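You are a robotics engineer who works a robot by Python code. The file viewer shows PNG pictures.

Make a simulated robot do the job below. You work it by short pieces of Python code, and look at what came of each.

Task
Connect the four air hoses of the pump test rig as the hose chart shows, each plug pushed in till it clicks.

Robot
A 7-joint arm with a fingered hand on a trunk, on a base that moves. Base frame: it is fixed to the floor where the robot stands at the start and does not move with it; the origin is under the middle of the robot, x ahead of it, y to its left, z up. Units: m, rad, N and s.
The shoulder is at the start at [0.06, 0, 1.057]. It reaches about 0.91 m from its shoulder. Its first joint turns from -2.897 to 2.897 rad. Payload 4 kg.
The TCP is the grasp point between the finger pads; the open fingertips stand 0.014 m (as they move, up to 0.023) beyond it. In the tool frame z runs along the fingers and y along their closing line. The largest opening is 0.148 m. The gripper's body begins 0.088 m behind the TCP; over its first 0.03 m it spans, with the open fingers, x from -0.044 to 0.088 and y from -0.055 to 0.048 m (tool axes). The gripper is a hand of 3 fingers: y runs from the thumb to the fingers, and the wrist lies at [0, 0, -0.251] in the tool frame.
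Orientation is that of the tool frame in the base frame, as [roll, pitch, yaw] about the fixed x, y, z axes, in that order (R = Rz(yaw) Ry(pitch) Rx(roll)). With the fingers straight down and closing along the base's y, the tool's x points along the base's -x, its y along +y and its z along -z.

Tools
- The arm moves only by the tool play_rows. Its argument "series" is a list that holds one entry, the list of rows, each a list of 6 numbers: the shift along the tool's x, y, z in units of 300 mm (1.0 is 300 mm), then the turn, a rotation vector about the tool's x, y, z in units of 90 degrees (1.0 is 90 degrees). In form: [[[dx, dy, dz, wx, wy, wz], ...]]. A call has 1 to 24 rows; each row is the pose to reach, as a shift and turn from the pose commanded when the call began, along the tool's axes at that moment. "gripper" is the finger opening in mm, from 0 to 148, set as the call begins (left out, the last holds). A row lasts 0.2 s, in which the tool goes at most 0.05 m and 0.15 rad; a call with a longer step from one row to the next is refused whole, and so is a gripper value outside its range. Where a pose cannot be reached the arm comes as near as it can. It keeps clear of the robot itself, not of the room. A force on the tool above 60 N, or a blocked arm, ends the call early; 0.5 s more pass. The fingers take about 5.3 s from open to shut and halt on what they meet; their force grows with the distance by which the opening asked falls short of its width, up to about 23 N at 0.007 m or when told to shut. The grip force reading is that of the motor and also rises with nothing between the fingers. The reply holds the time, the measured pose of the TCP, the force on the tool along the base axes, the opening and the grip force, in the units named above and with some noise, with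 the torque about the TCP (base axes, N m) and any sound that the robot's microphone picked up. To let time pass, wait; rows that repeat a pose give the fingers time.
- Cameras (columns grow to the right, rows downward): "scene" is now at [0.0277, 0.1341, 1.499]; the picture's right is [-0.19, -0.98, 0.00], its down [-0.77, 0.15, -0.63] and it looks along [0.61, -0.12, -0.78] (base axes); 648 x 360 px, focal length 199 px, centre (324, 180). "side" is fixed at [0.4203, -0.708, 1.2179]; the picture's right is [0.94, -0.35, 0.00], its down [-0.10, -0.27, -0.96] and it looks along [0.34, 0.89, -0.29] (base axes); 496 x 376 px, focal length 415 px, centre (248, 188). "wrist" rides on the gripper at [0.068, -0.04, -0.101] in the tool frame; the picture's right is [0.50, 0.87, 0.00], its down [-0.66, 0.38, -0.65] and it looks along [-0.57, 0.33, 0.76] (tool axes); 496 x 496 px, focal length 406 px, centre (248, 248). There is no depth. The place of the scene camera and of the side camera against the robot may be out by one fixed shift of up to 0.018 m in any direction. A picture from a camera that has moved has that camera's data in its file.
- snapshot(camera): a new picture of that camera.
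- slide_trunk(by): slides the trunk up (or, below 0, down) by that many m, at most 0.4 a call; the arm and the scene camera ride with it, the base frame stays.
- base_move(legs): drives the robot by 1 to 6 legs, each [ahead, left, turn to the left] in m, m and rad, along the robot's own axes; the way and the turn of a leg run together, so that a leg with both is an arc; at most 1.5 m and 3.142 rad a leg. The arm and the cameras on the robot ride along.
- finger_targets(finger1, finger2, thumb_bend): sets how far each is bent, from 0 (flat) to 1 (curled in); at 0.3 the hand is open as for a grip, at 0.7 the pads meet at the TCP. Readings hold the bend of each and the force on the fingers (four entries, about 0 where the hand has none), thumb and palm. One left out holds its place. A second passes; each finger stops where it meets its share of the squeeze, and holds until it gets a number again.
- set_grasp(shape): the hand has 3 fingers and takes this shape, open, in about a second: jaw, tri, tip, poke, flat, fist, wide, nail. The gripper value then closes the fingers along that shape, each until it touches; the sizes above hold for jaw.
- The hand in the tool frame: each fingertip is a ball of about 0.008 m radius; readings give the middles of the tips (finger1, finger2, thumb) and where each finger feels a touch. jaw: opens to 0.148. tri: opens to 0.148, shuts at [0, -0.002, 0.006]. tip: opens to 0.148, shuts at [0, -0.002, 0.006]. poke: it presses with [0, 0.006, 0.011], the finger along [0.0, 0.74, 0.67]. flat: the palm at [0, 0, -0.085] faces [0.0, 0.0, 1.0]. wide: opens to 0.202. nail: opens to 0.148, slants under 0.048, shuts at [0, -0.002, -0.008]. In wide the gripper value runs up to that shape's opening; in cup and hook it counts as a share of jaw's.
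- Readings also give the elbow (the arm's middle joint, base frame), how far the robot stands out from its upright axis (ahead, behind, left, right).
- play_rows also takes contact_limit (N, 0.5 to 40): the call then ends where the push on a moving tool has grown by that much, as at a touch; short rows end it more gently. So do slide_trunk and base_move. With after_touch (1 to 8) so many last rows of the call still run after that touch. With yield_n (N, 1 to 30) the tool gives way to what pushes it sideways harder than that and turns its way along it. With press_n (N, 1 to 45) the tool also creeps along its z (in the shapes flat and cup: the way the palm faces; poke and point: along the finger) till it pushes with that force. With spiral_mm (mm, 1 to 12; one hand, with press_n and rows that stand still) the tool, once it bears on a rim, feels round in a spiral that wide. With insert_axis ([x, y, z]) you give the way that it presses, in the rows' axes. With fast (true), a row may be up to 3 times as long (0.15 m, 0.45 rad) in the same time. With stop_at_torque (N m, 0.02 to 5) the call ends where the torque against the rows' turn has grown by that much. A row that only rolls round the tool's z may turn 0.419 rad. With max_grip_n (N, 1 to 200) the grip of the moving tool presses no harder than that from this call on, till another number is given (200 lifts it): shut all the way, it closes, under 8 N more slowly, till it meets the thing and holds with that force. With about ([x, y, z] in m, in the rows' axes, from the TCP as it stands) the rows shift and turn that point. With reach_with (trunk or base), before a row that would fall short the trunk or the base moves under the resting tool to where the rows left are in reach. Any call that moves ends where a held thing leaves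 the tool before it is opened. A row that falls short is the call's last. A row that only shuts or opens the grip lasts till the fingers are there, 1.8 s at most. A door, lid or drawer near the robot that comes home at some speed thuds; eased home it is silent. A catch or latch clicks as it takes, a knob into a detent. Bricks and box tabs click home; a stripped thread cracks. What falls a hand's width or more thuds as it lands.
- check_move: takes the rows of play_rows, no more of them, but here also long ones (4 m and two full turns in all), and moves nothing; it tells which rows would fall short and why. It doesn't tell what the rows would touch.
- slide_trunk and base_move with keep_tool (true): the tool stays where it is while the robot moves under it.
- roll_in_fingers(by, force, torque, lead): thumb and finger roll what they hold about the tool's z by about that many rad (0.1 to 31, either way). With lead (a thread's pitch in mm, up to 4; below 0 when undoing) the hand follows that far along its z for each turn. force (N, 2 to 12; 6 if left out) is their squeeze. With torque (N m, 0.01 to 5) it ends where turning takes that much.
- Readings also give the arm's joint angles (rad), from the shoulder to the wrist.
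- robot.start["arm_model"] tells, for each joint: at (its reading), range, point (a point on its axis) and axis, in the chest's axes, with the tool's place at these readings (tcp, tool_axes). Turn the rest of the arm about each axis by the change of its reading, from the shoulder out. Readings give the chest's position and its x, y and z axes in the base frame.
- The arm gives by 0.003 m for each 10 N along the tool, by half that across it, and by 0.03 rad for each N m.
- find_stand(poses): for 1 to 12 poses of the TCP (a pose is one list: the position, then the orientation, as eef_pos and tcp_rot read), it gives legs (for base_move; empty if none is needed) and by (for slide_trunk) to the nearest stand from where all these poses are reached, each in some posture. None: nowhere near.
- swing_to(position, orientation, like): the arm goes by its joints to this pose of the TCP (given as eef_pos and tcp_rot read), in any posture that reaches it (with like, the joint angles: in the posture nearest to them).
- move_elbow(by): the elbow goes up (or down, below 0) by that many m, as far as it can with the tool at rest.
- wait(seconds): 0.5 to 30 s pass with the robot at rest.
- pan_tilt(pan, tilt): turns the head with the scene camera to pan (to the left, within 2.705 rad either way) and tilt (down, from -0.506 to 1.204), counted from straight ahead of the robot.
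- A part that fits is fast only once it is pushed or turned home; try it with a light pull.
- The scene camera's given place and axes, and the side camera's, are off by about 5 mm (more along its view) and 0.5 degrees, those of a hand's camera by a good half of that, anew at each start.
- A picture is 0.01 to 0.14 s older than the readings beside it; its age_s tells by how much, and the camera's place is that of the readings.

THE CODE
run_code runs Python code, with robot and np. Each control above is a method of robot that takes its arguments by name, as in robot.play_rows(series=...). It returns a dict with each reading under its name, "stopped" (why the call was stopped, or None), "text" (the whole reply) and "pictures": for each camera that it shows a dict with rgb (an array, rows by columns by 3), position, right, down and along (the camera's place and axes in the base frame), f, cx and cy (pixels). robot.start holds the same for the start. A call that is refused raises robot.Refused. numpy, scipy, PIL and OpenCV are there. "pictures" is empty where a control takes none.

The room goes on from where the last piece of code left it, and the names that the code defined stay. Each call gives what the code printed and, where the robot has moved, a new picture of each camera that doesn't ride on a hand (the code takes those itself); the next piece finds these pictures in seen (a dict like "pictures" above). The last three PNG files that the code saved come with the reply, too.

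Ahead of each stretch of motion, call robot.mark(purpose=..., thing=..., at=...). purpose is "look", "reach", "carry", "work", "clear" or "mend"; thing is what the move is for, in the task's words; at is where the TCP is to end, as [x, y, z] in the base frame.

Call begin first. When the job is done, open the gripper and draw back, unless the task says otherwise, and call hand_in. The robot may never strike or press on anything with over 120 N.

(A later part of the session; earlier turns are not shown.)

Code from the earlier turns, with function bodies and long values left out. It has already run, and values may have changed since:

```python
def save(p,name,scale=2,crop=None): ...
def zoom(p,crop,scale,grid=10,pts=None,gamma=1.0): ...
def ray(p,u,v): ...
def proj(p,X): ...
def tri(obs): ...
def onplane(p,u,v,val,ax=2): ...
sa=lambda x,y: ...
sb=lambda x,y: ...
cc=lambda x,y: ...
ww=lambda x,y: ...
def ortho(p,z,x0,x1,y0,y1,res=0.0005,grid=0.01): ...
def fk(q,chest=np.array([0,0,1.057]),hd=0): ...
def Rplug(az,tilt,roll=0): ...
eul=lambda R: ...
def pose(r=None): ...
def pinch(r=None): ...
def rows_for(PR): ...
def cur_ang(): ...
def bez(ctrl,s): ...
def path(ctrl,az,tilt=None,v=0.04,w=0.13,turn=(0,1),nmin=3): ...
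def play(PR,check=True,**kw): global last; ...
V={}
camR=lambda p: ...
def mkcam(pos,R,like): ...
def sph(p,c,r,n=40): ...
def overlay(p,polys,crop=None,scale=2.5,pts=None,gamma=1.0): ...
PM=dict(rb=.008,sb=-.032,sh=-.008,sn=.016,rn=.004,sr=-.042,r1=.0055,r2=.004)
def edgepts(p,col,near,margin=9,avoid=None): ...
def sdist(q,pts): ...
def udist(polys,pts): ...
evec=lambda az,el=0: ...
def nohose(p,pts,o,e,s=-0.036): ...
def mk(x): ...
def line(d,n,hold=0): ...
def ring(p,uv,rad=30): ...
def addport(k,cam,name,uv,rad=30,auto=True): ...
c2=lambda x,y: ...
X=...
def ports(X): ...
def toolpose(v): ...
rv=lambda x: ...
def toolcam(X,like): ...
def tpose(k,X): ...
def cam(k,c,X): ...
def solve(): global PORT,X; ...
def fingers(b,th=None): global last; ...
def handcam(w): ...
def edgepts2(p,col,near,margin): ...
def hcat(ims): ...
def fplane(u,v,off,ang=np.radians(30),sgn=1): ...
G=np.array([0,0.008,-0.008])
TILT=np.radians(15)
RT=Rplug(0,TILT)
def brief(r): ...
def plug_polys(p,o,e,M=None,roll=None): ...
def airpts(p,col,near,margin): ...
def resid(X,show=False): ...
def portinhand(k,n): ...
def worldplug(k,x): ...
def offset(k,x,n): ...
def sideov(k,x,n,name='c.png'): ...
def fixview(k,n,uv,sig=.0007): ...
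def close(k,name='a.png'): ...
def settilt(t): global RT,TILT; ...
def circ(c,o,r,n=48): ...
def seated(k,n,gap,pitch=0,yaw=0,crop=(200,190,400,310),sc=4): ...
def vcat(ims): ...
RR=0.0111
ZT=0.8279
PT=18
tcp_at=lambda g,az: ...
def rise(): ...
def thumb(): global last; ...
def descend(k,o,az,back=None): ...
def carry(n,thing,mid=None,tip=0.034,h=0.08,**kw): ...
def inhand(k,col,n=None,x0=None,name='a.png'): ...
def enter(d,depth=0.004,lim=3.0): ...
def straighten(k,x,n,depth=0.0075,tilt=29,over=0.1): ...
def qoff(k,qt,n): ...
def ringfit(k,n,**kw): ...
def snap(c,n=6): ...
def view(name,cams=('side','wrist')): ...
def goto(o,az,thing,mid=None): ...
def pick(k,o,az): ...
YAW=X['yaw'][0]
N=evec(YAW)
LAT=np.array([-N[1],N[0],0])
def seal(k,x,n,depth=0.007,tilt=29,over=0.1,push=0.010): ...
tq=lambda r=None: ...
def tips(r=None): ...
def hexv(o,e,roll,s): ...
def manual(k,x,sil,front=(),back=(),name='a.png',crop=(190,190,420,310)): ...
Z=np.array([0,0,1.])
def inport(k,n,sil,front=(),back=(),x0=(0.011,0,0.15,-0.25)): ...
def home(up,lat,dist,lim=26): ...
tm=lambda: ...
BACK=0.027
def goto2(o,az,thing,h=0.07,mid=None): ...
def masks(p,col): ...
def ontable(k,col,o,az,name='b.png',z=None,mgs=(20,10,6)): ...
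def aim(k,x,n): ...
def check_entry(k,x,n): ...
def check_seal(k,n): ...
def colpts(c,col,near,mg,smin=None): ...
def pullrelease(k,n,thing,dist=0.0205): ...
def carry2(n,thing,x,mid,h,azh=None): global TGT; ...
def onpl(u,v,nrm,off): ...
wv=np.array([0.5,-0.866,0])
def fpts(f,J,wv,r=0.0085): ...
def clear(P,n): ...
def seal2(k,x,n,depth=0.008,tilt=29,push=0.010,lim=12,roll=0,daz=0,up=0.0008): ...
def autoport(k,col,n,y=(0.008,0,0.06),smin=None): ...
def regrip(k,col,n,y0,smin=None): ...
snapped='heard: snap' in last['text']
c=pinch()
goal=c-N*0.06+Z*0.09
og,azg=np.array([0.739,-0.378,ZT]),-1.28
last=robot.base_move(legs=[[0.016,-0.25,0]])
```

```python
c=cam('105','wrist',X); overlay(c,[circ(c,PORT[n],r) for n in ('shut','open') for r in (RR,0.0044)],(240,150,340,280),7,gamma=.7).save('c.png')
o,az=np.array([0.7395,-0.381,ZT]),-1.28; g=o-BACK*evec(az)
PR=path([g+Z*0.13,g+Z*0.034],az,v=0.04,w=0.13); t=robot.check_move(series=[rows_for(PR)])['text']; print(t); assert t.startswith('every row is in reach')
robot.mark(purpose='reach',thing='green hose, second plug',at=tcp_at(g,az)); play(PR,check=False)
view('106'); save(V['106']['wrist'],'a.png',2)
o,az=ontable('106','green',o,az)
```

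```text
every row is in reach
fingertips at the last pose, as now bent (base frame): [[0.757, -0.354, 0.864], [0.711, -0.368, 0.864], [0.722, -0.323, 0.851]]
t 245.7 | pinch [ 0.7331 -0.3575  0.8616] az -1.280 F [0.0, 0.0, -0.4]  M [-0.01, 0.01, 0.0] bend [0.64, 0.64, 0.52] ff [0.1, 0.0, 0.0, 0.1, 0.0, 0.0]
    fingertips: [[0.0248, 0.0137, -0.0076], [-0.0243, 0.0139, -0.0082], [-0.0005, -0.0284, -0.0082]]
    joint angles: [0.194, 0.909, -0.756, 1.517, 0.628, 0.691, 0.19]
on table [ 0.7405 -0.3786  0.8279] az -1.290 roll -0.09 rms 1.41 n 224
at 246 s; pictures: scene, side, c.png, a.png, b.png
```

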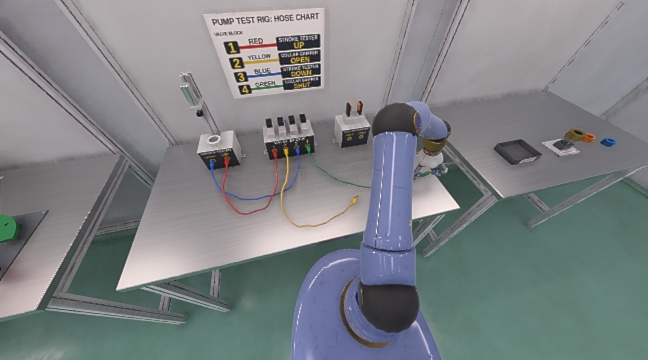

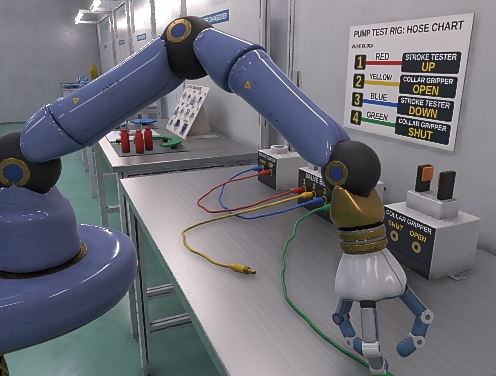

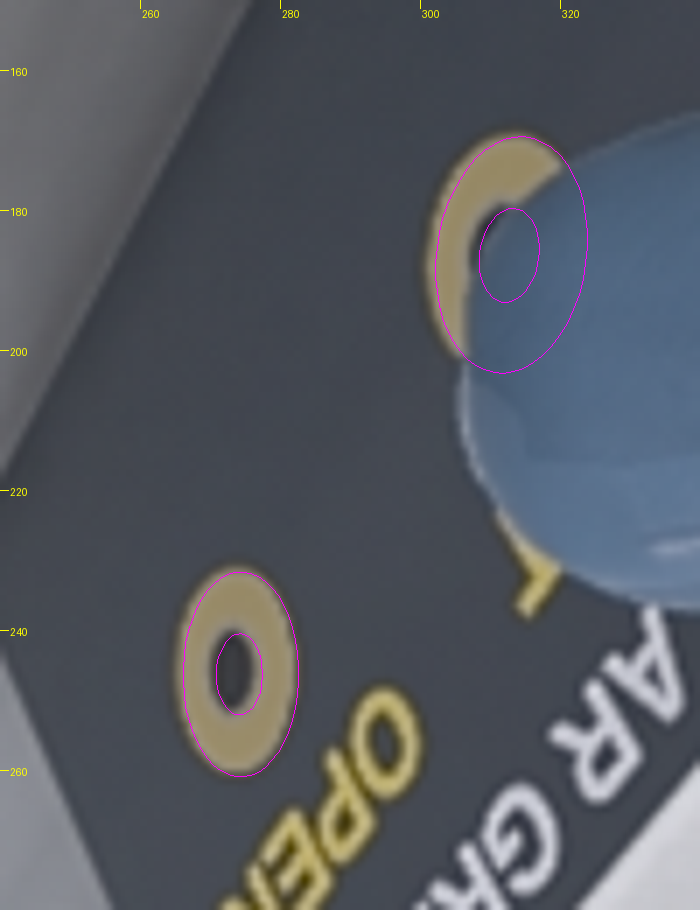

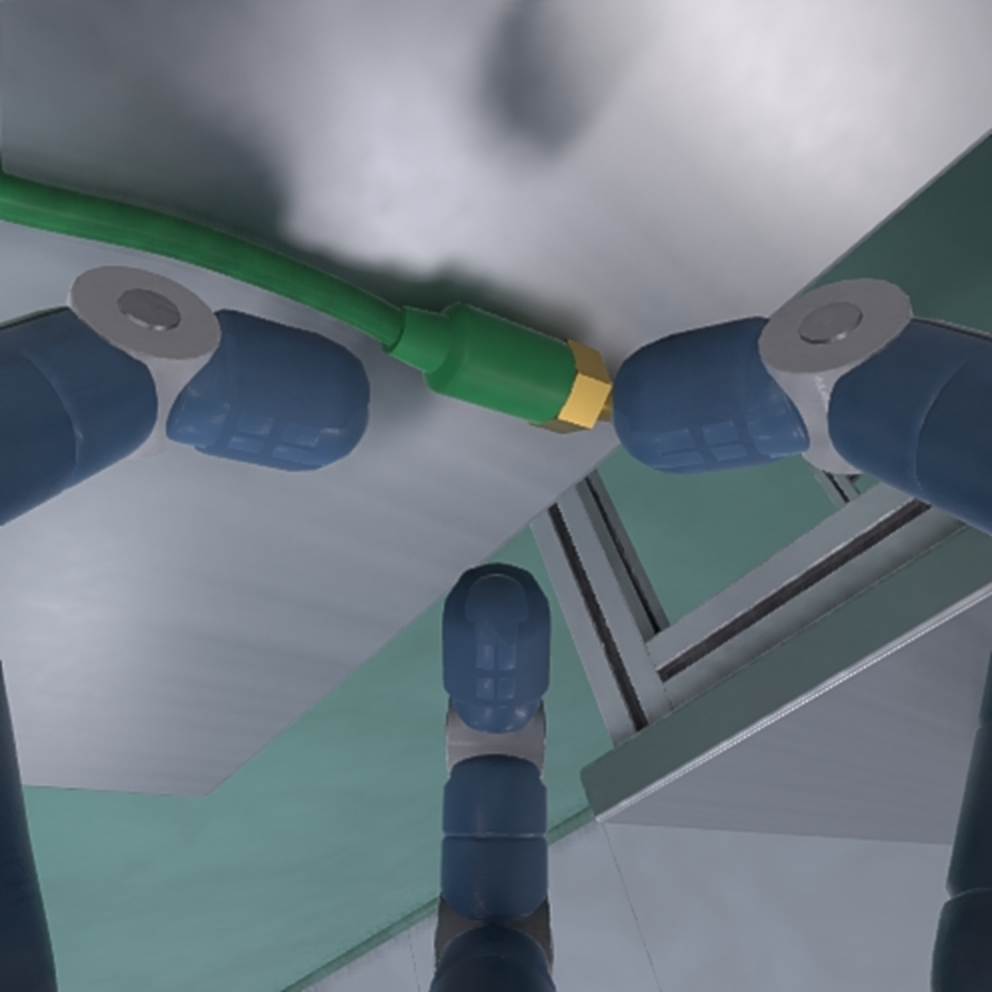

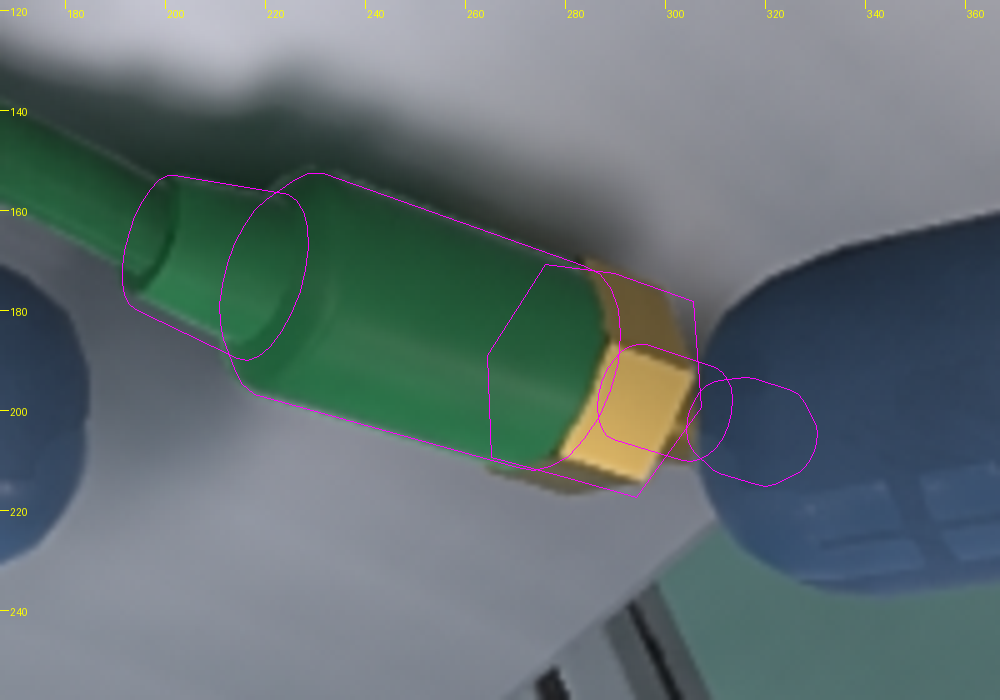

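```python
ok=pick('106',o,az); print(ok,tips())
if ok and np.mean(last['finger forces'][:2])<6.4: fingers(1.0)
view('107'); x=inhand('107','green',None,x0=[0.023,0,-0.002,0,0.0,0.03],name='b.png')
```

```text
t 250.5 | pinch [ 0.7319 -0.3499  0.8264] az -1.287 F [-0.2, 0.1, 0.1]  M [-0.02, -0.01, 0.01] bend [0.64, 0.64, 1.0] ff [0.0, 0.1, 0.1, 0.0, 0.0, 0.1]
    fingertips: [[0.0248, 0.0137, -0.0076], [-0.024, 0.014, -0.0085], [0.0003, 0.028, -0.0386]]
    joint angles: [0.199, 0.949, -0.716, 1.546, 0.656, 0.618, 0.188]
    a touch in row 13; it went on from row 14
t 251.8 | pinch [ 0.7319 -0.3493  0.8288] az -1.287 F [0.0, -1.1, 2.7] [0.43, -0.31, 2.78] M [0.05, -0.02, 0.02] bend [0.71, 0.76, 1.0] ff [12.2, 9.8, 0.0, 0.0, 0.0, 0.1]
    fingertips: [[0.0162, 0.0074, -0.0079], [-0.0105, 0.0011, -0.0159], [-0.0001, 0.027, -0.0412]]
    touch: [[0.0119, 0.0055, -0.0065], [-0.0029, 0.0012, -0.0093], -]
    joint angles: [0.199, 0.948, -0.716, 1.546, 0.656, 0.618, 0.188]
grip 11.0 0.0262
True [ 0.7333 -0.3439  0.8313]
in hand: shoulder [ 0.0241 -0.0071 -0.0035] yaw,pitch,roll [-0.3302  0.0049 -0.4066] tips mid [-0.0048  0.0028  0.0026] tip [ 0.0402 -0.0126 -0.0034] cost 19.0 n 114
at 252 s; pictures: scene, side, b.png
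```

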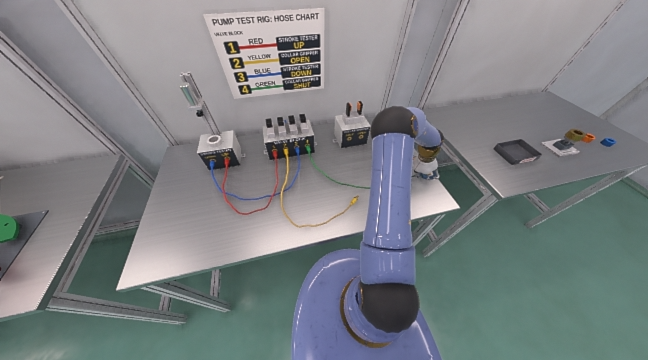

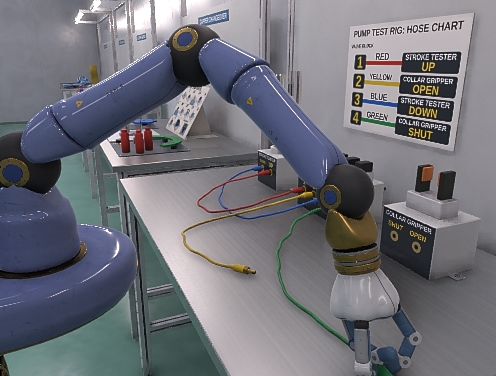

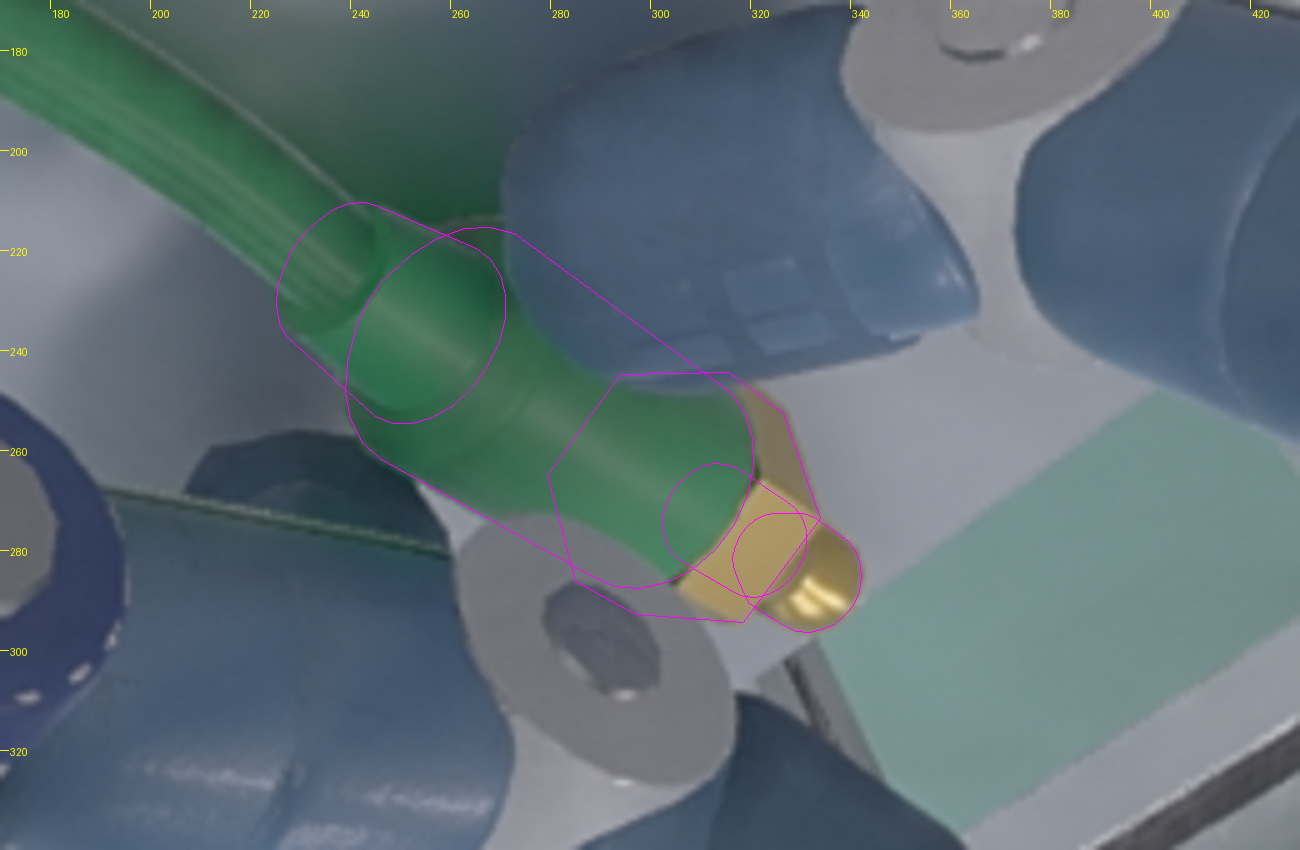

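```python
t=toolcam(X,V['60']['wrist']); f1=np.array(V['60']['r']['fingertips'][0]); off=f1@wv
K=onpl(499,213,wv,off+0.0095)-wv*0.0095; rk=np.linalg.norm(onpl(449,218,wv,off+0.0095)-K-wv*.0095); print(K,rk)
u=np.cross(wv,[0,0,1.]); aa=np.linspace(0,2*np.pi,36); KP=np.vstack([K+wv*s+rk*(np.outer(np.cos(aa),u)+np.outer(np.sin(aa),Z)) for s in (-.0095,.0095)]); KP=np.vstack([KP,KP*[-1,1,1]])
tt=RT.T@(x[:3]+PM['sn']*evec(x[3],x[4]))+G
cl={da:float((Rplug(YAW+da,TILT)@tt)@N-((KP@Rplug(YAW+da,TILT).T)@N).max()) for da in (0,.06,.1,.15,.2)}; print(cl)
da=max(k for k,v in cl.items() if v>0.0095 and k<=0.15); print(da)
tip=x[:3]+PM['sn']*evec(x[3],x[4]); azh=YAW+da; TGT=PORT['shut']-N*0.016-rv([0,0,azh])@tip-Z*0.002+LAT*0.002
PR=path([pinch()+Z*0.12,np.array([0.86,-0.23,0.97]),TGT-N*0.02+Z*0.03-LAT*0.01,TGT],azh,v=0.032,w=0.12,turn=(0.06,0.85)); PR=PR+[PR[-1]][:24-len(PR)]
tx=robot.check_move(series=[rows_for(PR)])['text']; print(len(PR),tx); assert tx.startswith('every row is in reach')
camp=np.array([0.088,-0.04,-0.101]); print('nearest',min(float(min(((PORT['shut']-(p+np.vstack([KP,tt,camp])@R.T))@N))) for p,R in PR))
robot.mark(purpose='carry',thing='green hose plug to COLLAR GRIPPER SHUT',at=tcp_at(TGT,azh)); play(PR,check=False)
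view('108'); x=inhand('108','green','shut',x0=None); d=offset('108',x,'shut'); sideov('108',x,'shut')
```

```text
[ 0.0481  0.0249 -0.0432] 0.007396638637211385
{0: 0.02290625148619266, 0.06: 0.020698974360112383, 0.1: 0.019166664473740165, 0.15: 0.017208449867648554, 0.2: 0.015207223098875261}
0.15
19 every row is in reach
fingertips at the last pose, as now bent (base frame): [[0.911, -0.055, 0.875], [0.909, -0.083, 0.881], [0.923, -0.069, 0.913]]
nearest 0.016000000000000063
t 255.9 | pinch [ 0.9148 -0.0678  0.8763] az 0.209 F [0.6, 0.4, -1.3]  M [0.02, -0.02, 0.03] bend [0.7, 0.76, 1.0] ff [9.2, 9.2, 0.0, 0.0, 0.1, 0.0]
    fingertips: [[0.0162, 0.0074, -0.0079], [-0.0105, 0.0011, -0.0159], [-0.0001, 0.027, -0.0412]]
    touch: [[0.0119, 0.0054, -0.0091], [-0.0025, 0.0021, -0.009], -]
    joint angles: [0.105, 0.829, -0.244, 1.36, 0.482, 0.738, -0.771]
ring 108 [356.7712 298.6186] shift [0.001  0.0002 0.0006] R 0.01110 n 63 cost 5.1
in hand: shoulder [ 0.0246 -0.0047 -0.0034] yaw,pitch,roll [-0.2521  0.0137 -0.4388] tips mid [-0.0048  0.0028  0.0026] tip [ 0.041  -0.0089 -0.0031] cost 35.7 n 124
port - tip (ahead,left,up) [ 0.0139 -0.0046  0.0009] plug yaw,pitch [-0.109  0.012]
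at 256 s; pictures: scene, side, a.png, c.png
```

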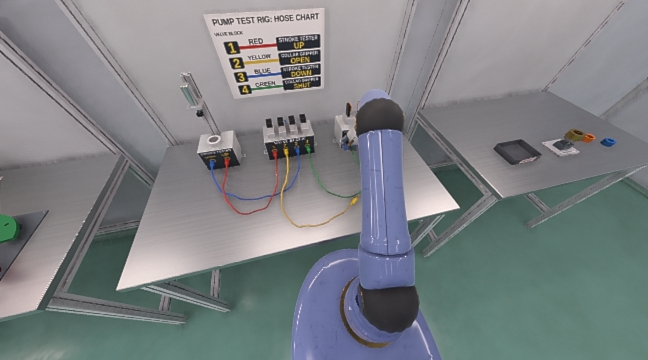

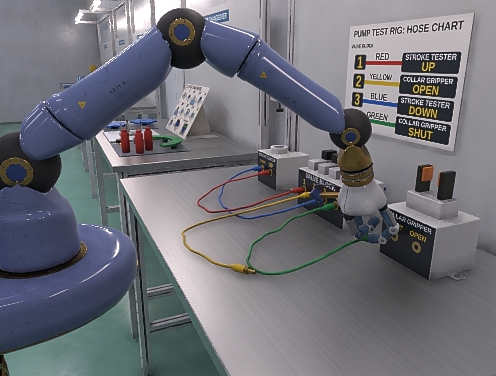

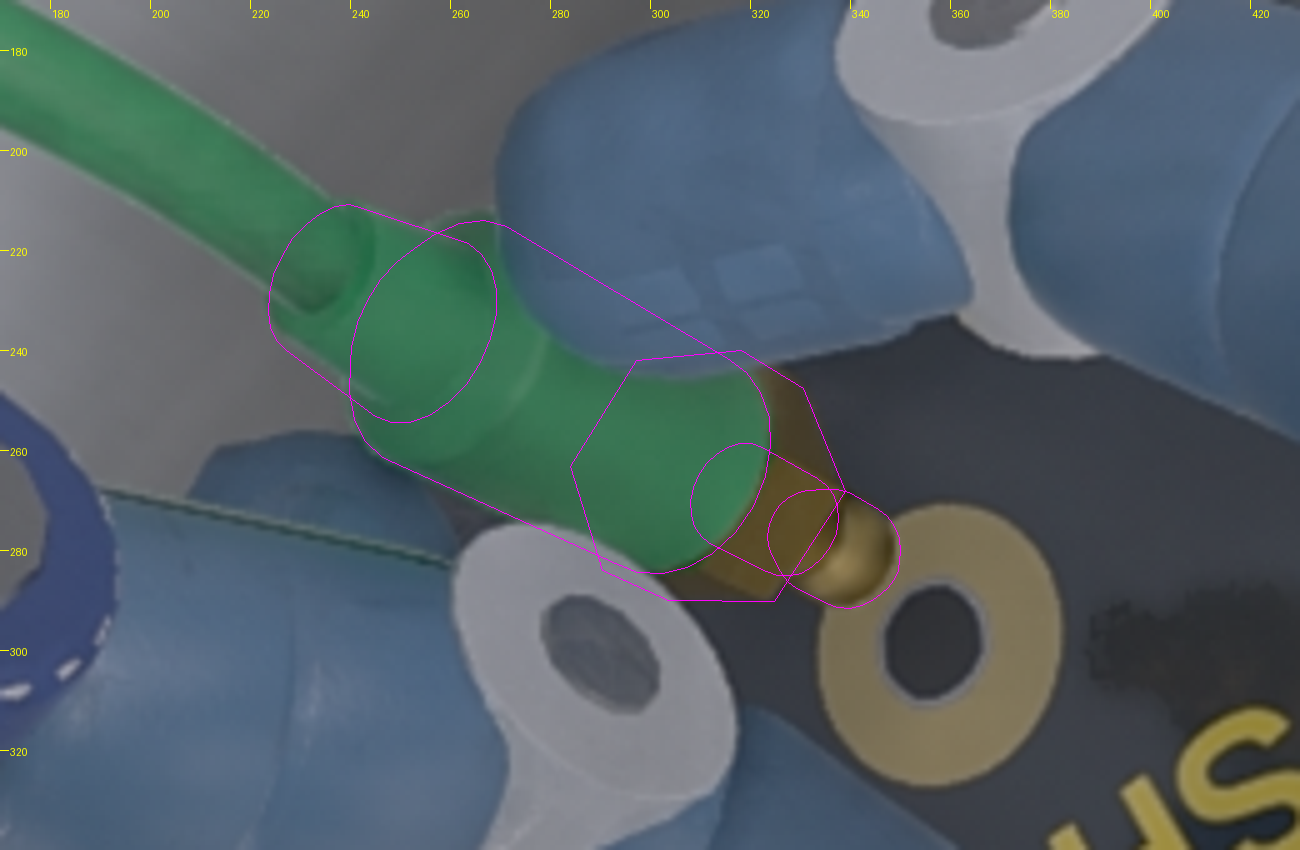

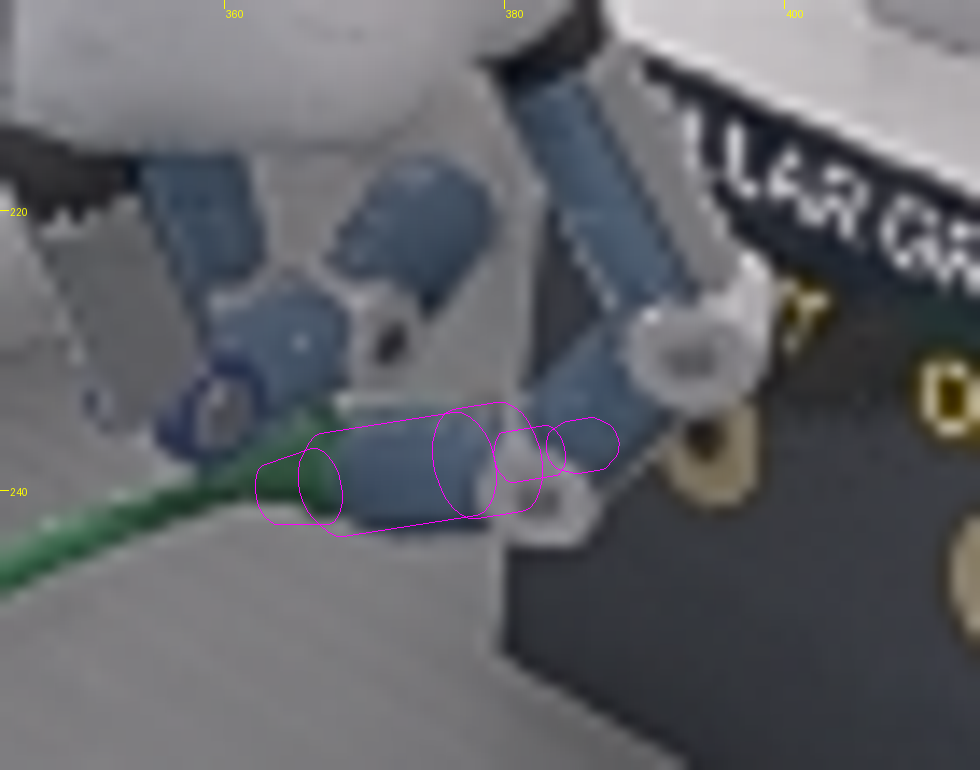

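```python
lag=TGT-pinch(); print('lag',lag)
robot.mark(purpose='work',thing='green hose plug into COLLAR GRIPPER SHUT',at=tcp_at(PORT['shut']-N*0.028,YAW))
enter(aim('108',x,'shut')-Z*np.clip(0.7*lag[2],-.0015,.0015)-LAT*0.4*(lag@LAT),0.005); check_entry('109',x,'shut')
```

```text
lag [-0.0011 -0.0001 -0.0002]
t 257.5 | pinch [ 0.9333 -0.0724  0.8778] az 0.209 F [0.1, -0.7, -1.0]  M [-0.01, -0.02, 0.01] bend [0.7, 0.76, 1.0] ff [9.2, 9.3, 0.0, 0.1, 0.0, 0.0]
    fingertips: [[0.0162, 0.0074, -0.0079], [-0.0105, 0.0011, -0.0159], [-0.0001, 0.027, -0.0412]]
    touch: [[0.011, 0.0041, -0.0092], [-0.0032, 0.0017, -0.0085], -]
    joint angles: [0.112, 0.888, -0.25, 1.246, 0.471, 0.791, -0.744]
ring 109 [339.2265 281.6757] shift [ 0.0001 -0.     -0.0001] R 0.01110 n 55 cost 4.5
port - tip (ahead,left,up) [-0.0041  0.0007  0.0011] plug yaw,pitch [-0.109  0.01 ]
at 258 s; pictures: scene, side, a.png, b.png
```

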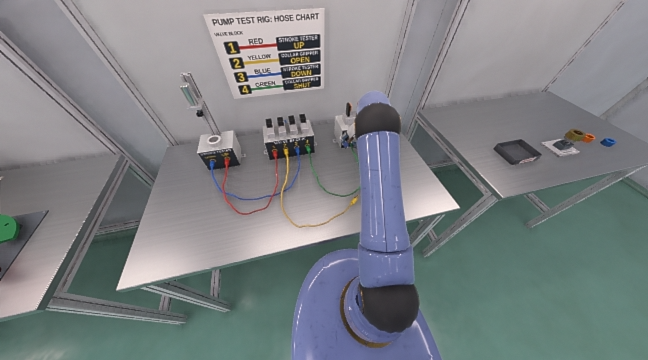

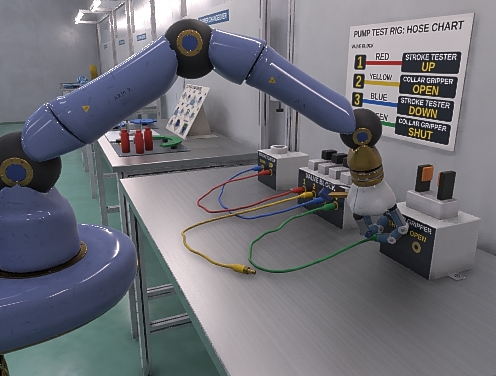

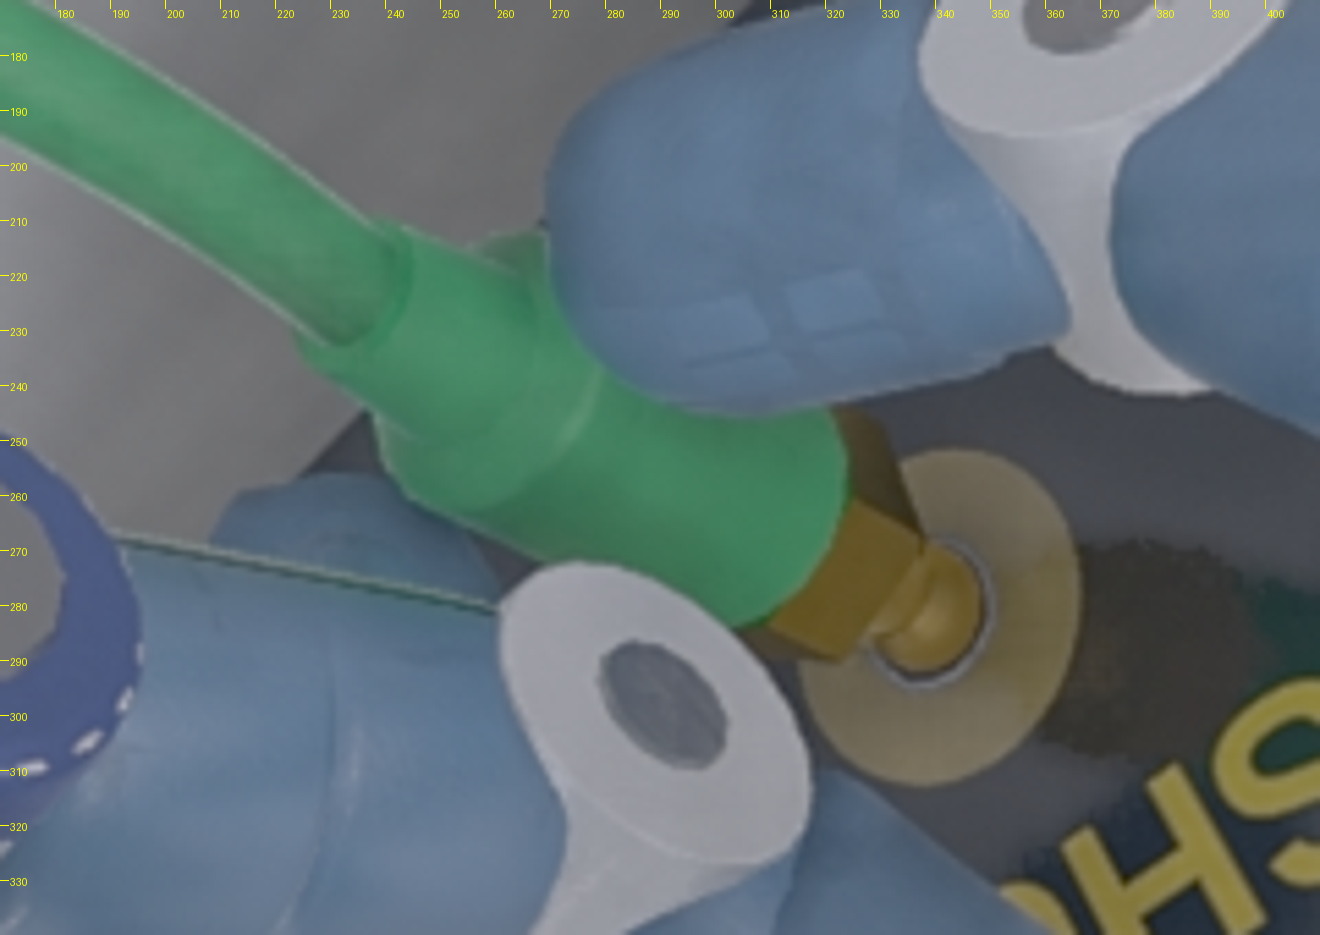

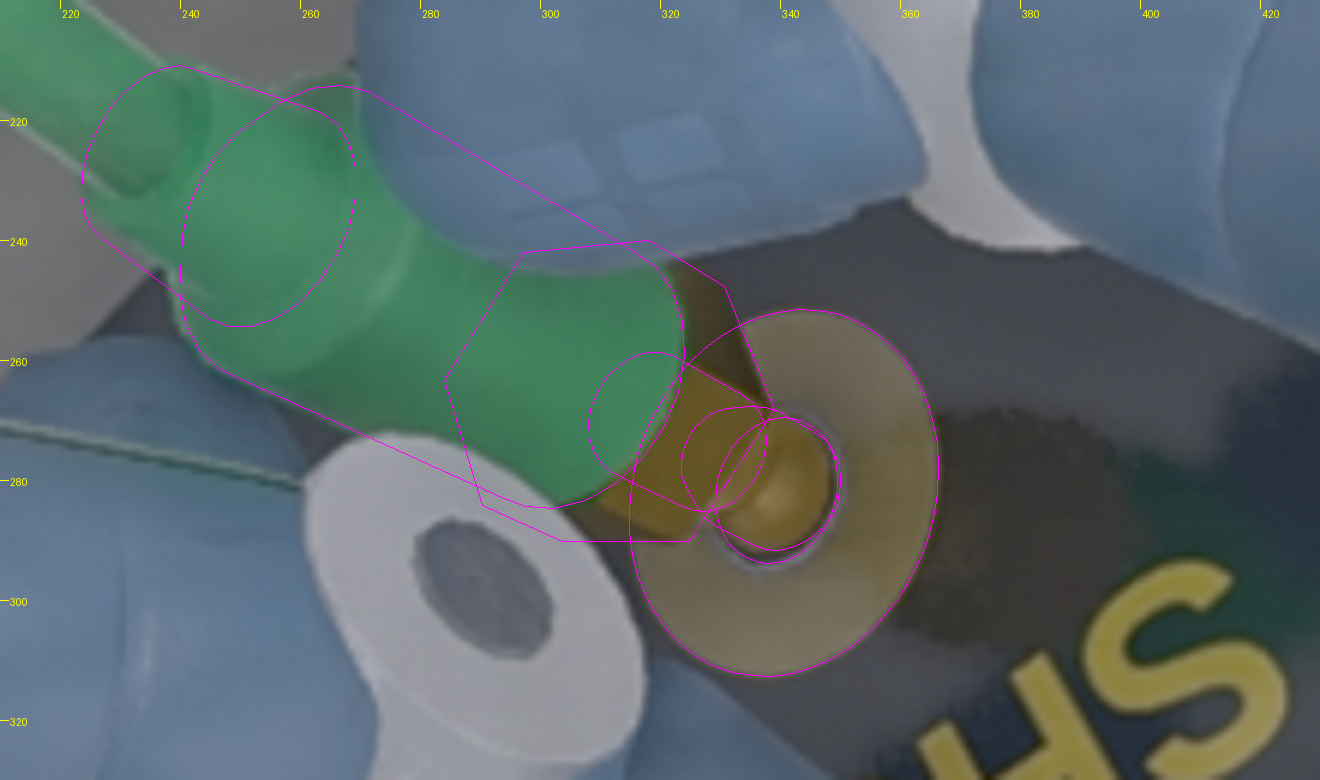

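```python
qt,L=seal2('109',x,'shut',daz=0.02,up=0.0); check_seal('110','shut'); ow,ew,y,md=autoport('110','green','shut')
```

```text
L 0.0452 move [0.0037, -0.0042, 0.0015]
t 259.7 | pinch [ 0.9456 -0.0775  0.8789] az 0.085 F [-7.5, -0.8, -1.2]  M [0.0, -0.04, 0.03] bend [0.71, 0.77, 1.0] ff [9.7, 10.3, 0.0, 0.0, 0.1, 0.0]
    fingertips: [[0.0165, 0.0014, -0.0094], [-0.0112, 0.0015, -0.0178], [-0.0001, 0.027, -0.0412]]
    touch: [[0.0119, 0.0023, -0.009], [-0.0035, 0.0013, -0.01], -]
    joint angles: [0.171, 0.817, -0.147, 1.436, 0.611, 0.478, -0.812]
ring 110 [324.5516 242.1969] shift [0.0004 0.0006 0.0002] R 0.01110 n 33 cost 2.1
port - pinch point [0.0282 0.0009 0.    ]
port - pinch point [ 0.0324 -0.0009 -0.0025]
port - pinch point [ 0.0347  0.0007 -0.0059]
gap,yaw,pitch [ 0.005  -0.0093 -0.0005] med 0.47 n 52
at 260 s; pictures: scene, side, a.png, b.png
```

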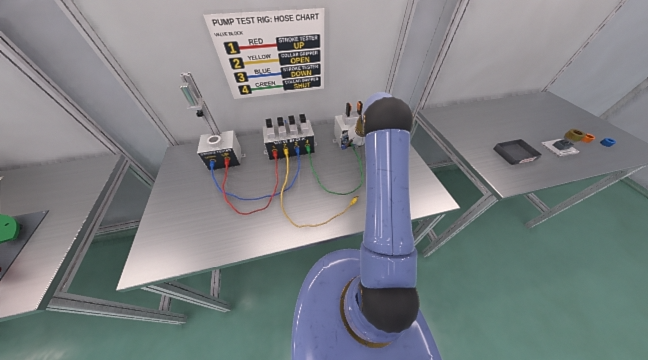

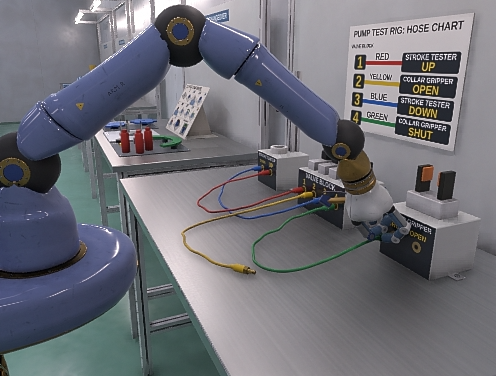

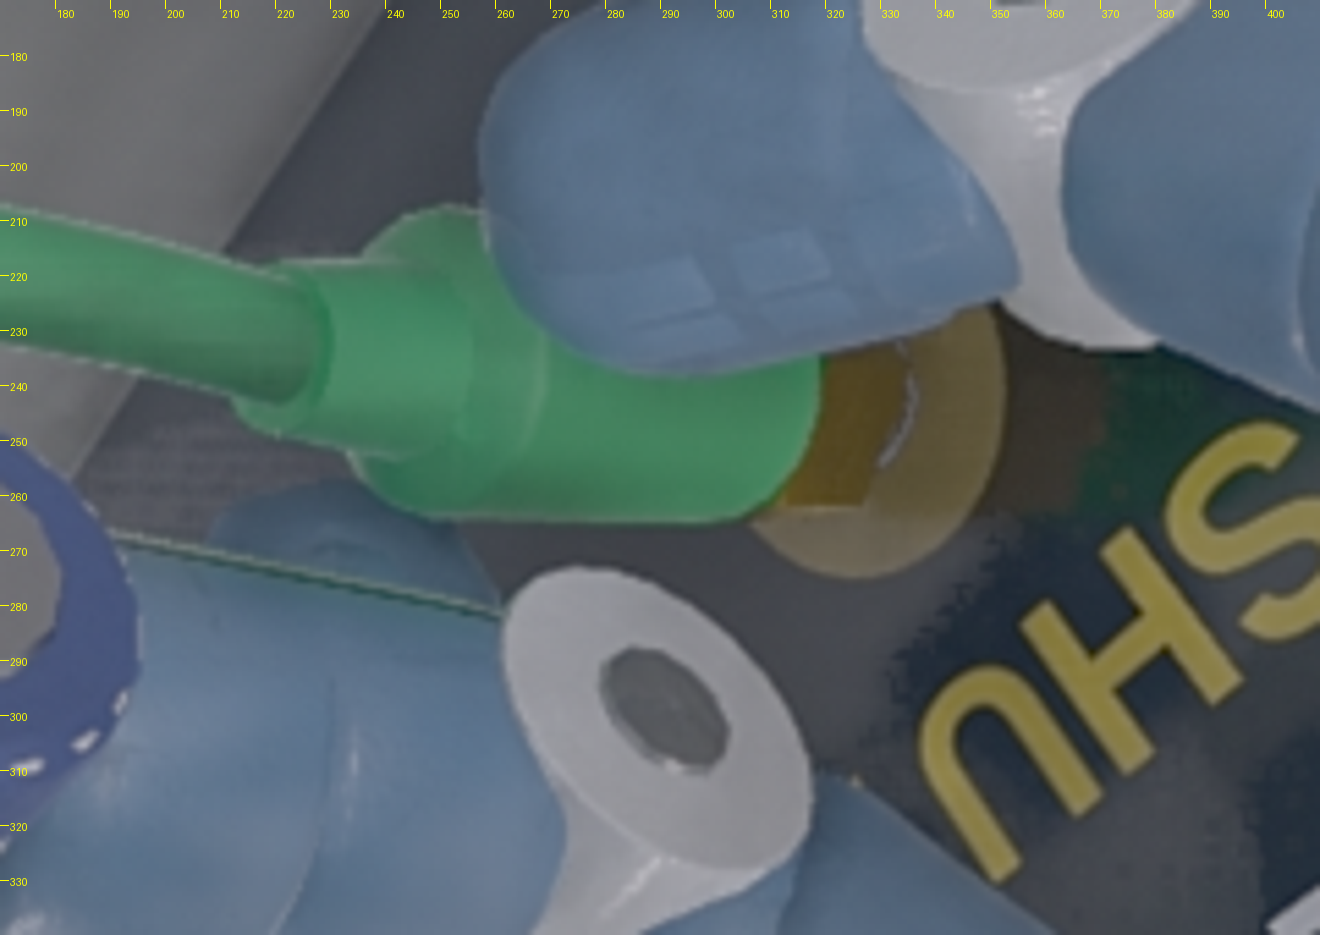

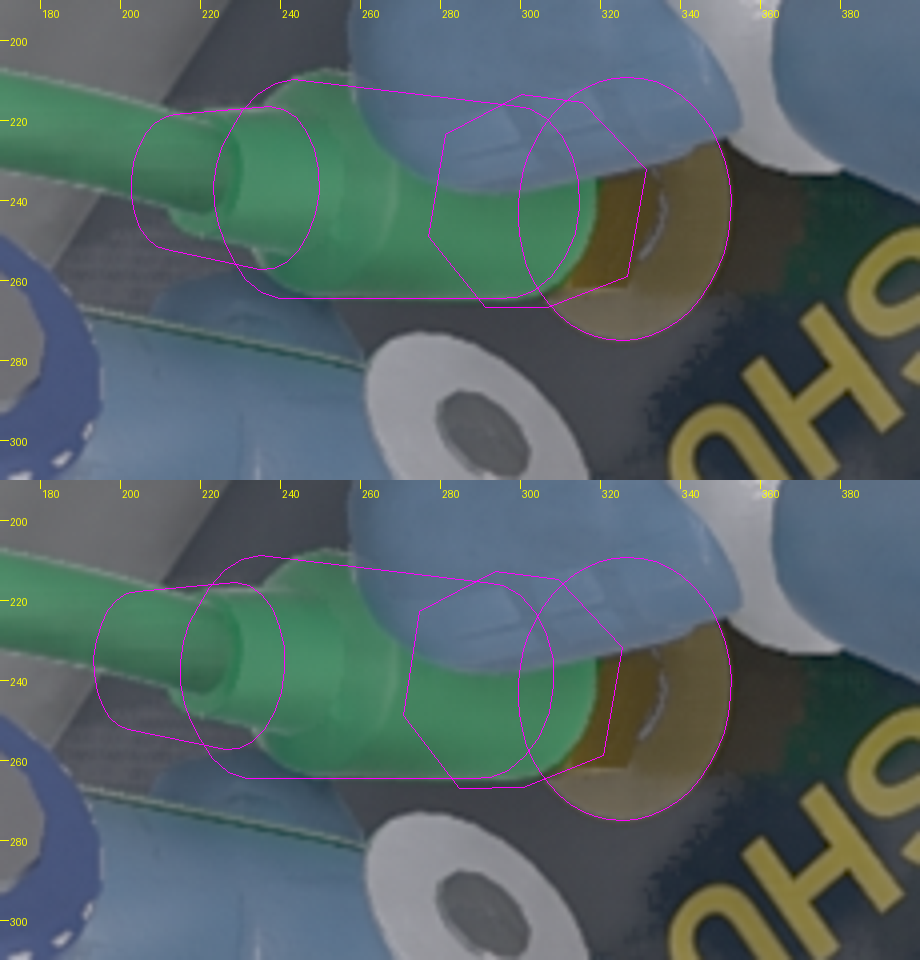

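```python
ok=regrip('111','green','shut',y); print(ok)
close('112'); X['n112']=X['n111']*.6; d=qoff('112',tm(),'shut')
if ok: dt=qoff('112',tq(),'shut')
```

```text
t 261.0 | pinch [ 0.9478 -0.0776  0.8808] az 0.088 F [0.1, -0.2, 3.7] [-1.22, -0.01, 0.48] M [0.02, 0.02, 0.02] bend [0.67, 0.72, 1.0] ff [4.3, 4.9, 0.1, 0.0, 0.0, 0.0]
    fingertips: [[0.0161, 0.0073, 0.002], [-0.0094, 0.0052, -0.0026], [-0.0001, 0.027, -0.0412]]
    touch: [[0.0093, 0.007, 0.0005], [-0.0055, 0.0048, -0.003], -]
    joint angles: [0.168, 0.819, -0.152, 1.428, 0.609, 0.483, -0.806]
grip 4.7 0.0347
t 262.3 | pinch [ 0.943  -0.0782  0.8822] az 0.088 F [-0.7, -0.4, 0.2]  M [0.0, 0.0, 0.0] bend [0.62, 0.62, 1.0] ff [0.0, 0.0, 0.1, 0.1, 0.0, 0.0]
    fingertips: [[0.0186, 0.0114, 0.0067], [-0.0196, 0.0122, 0.0058], [0.0002, 0.0274, -0.0406]]
    joint angles: [0.175, 0.799, -0.143, 1.457, 0.611, 0.473, -0.819]
    stopped in row 5: the held thing left the tool; the commanded pose is now the measured one
ring 111 [326.0813 235.6334] shift [0.0003 0.0002 0.0001] R 0.01110 n 34 cost 3.2
gap,yaw,pitch [0.007  0.0097 0.0334] med 0.57 n 69
move -0.021422642827125808 0.002535037656381691 0.005619559703584853
t 263.4 | pinch [ 0.9192 -0.0774  0.8878] az 0.087 F [-0.6, 0.3, 0.1]  M [-0.01, -0.03, -0.01] bend [0.63, 0.62, 1.0] ff [0.0, 0.0, 0.0, 0.1, 0.0, 0.0]
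    fingertips: [[0.0192, 0.0104, 0.006], [-0.0184, 0.0105, 0.0055], [0.0, 0.0287, -0.0381]]
    joint angles: [0.195, 0.733, -0.117, 1.564, 0.62, 0.433, -0.855]
t 264.6 | pinch [ 0.9206 -0.0763  0.8875] az 0.084 F [2.2, -0.1, 0.6] [1.21, -0.21, 0.17] M [0.01, -0.03, -0.02] bend [0.68, 0.68, 1.0] ff [5.3, 5.9, 0.0, 0.0, 0.0, 0.1]
    fingertips: [[0.0101, 0.0045, 0.0067], [-0.0095, 0.0038, 0.0074], [0.0003, 0.0271, -0.0399]]
    touch: [[0.0039, 0.0044, 0.007], [-0.0045, 0.0048, 0.0084], -]
    joint angles: [0.194, 0.735, -0.119, 1.559, 0.62, 0.435, -0.853]
grip 5.0 0.0387
True
port - pinch point [ 0.0474 -0.0001  0.002 ]
port - pinch point [0.0466 0.0004 0.0024]
at 265 s; pictures: scene, side, b.png, a.png
```

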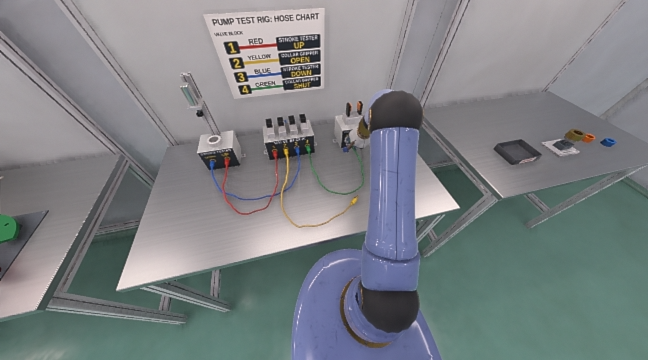

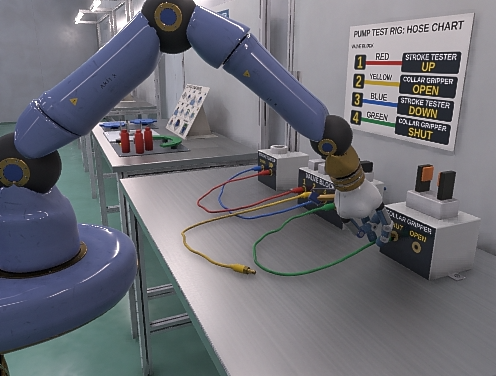

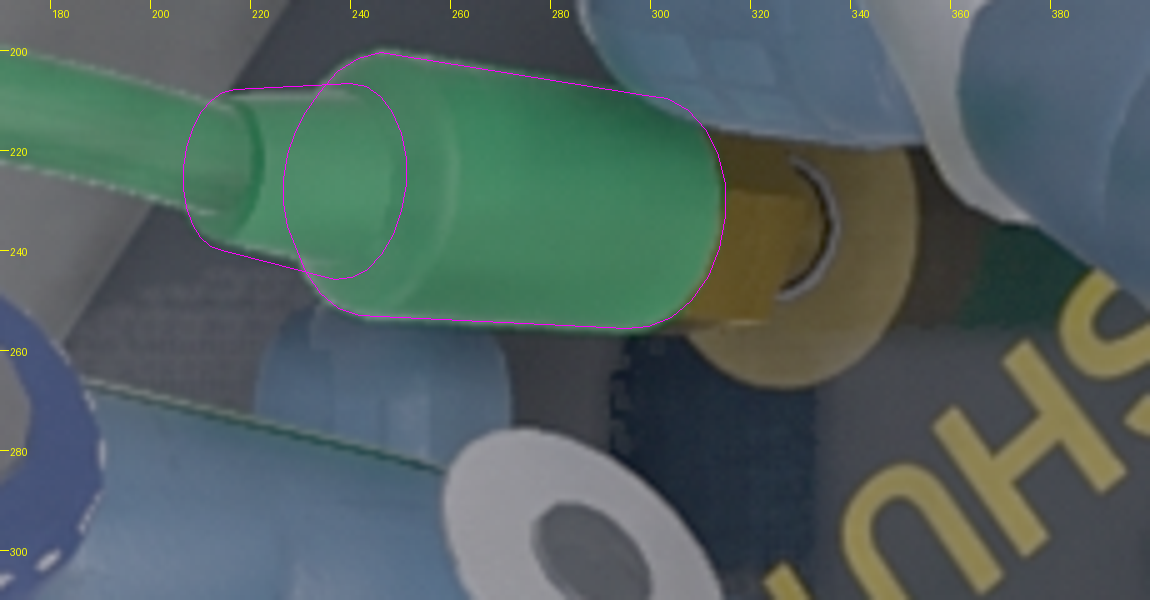

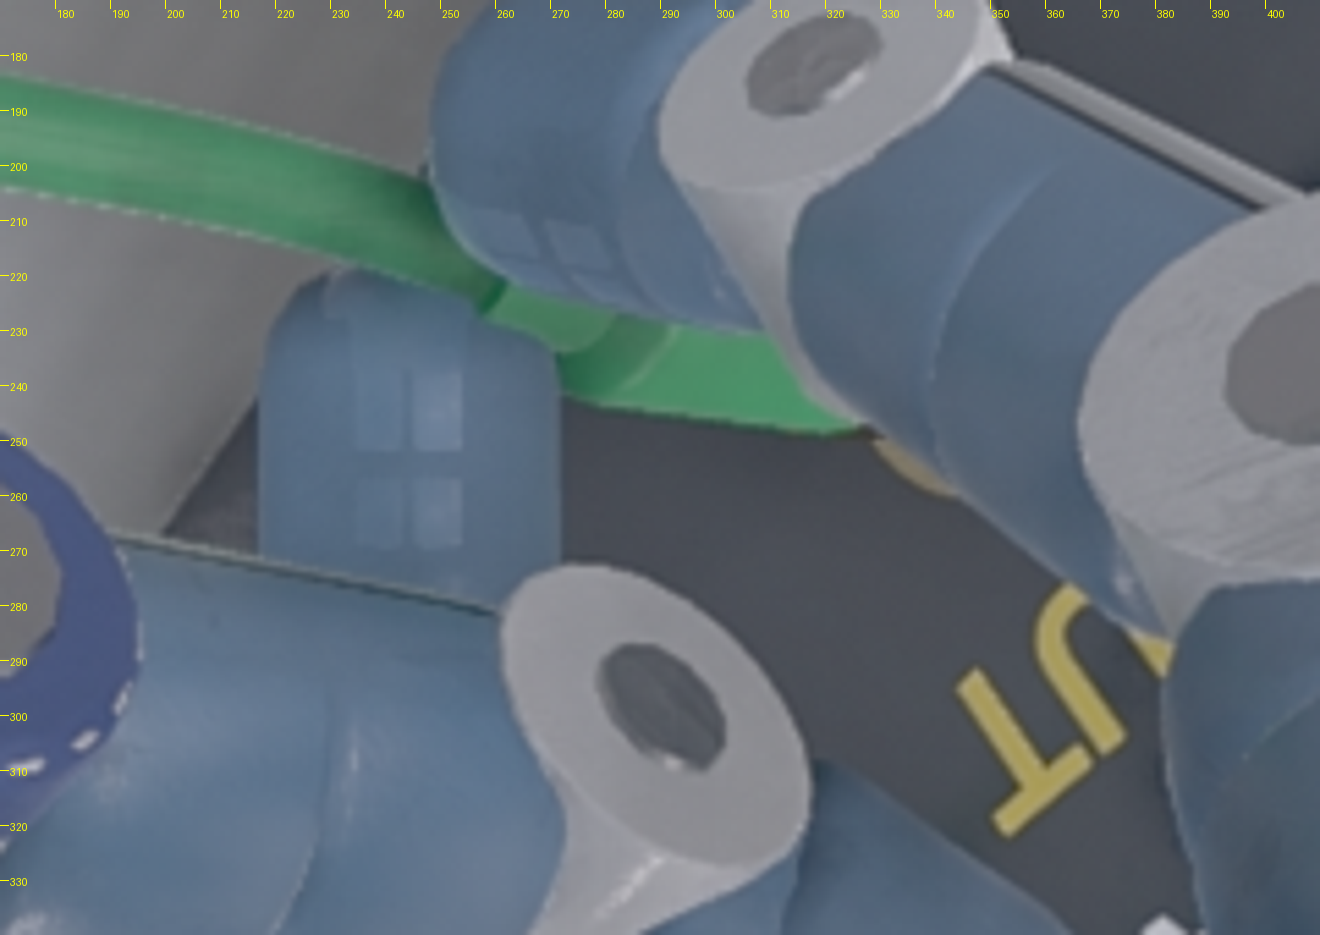

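```python
home(0.0034,0.0002,0.0474-0.0373+0.0138)
snapped='heard: snap' in last['text']; print(snapped)
close('113'); X['n113']=np.zeros(6); qoff('113',tm(),'shut'); seated('113','shut',0.001,crop=(170,170,400,310),sc=5).save('a.png')
if snapped:
    pullrelease('114','shut','green hose plug',0.0185)
    ortho(cam('114','scene',X),ZT,0.55,0.8,-0.15,0.15,0.0003,0.02).save('c.png')
```

```text
t 267.3 | pinch [ 0.9368 -0.0754  0.8923] az 0.087 F [-19.0, -1.0, 4.1] [-19.97, 0.25, 2.64] M [-0.02, 0.11, -0.03] bend [0.7, 0.7, 1.0] ff [11.2, 10.4, 0.0, 0.0, 0.0, 0.1]
    fingertips: [[0.0093, -0.0027, 0.0063], [-0.0098, -0.0031, 0.005], [0.0001, 0.0279, -0.0399]]
    touch: [[0.0051, 0.0012, 0.0059], [-0.0058, 0.0005, 0.0069], -]
    joint angles: [0.162, 0.78, -0.157, 1.459, 0.59, 0.499, -0.791]
    heard: snap
True
port - pinch point [ 0.0376  0.0016 -0.0004]
t 269.0 | pinch [ 0.9269 -0.0766  0.8912] az 0.088 F [1.0, 0.3, -0.3] [-1.08, -0.81, -2.6] M [-0.01, 0.01, 0.0] bend [0.68, 0.69, 1.0] ff [1.4, 1.5, 0.1, 0.1, 0.0, 0.1]
    fingertips: [[0.0107, 0.0034, 0.0066], [-0.0103, 0.0014, 0.0076], [-0.0004, 0.0274, -0.041]]
    touch: [[0.0043, 0.0035, 0.0084], [-0.0038, 0.0038, 0.0081], -]
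    joint angles: [0.185, 0.744, -0.129, 1.529, 0.604, 0.456, -0.827]
port - pinch point [ 0.0428  0.     -0.0009]
t 270.2 | pinch [ 0.9258 -0.0756  0.8919] az 0.088 F [-1.1, -0.8, 0.1] [0.78, 0.07, 0.06] M [0.0, -0.02, 0.02] bend [0.63, 0.63, 1.0] ff [0.0, 0.0, 0.0, 0.0, 0.0, 0.0]
    fingertips: [[0.0181, 0.0099, 0.0058], [-0.0178, 0.0106, 0.0057], [-0.0009, 0.028, -0.0385]]
    joint angles: [0.187, 0.742, -0.127, 1.531, 0.604, 0.454, -0.829]
grip 0.0 0.0364
ring 114 [334.4721 224.9246] shift [ 0.0002  0.0004 -0.0001] R 0.01110 n 24 cost 2.0
at 270 s; pictures: scene, side, a.png, b.png, c.png
```

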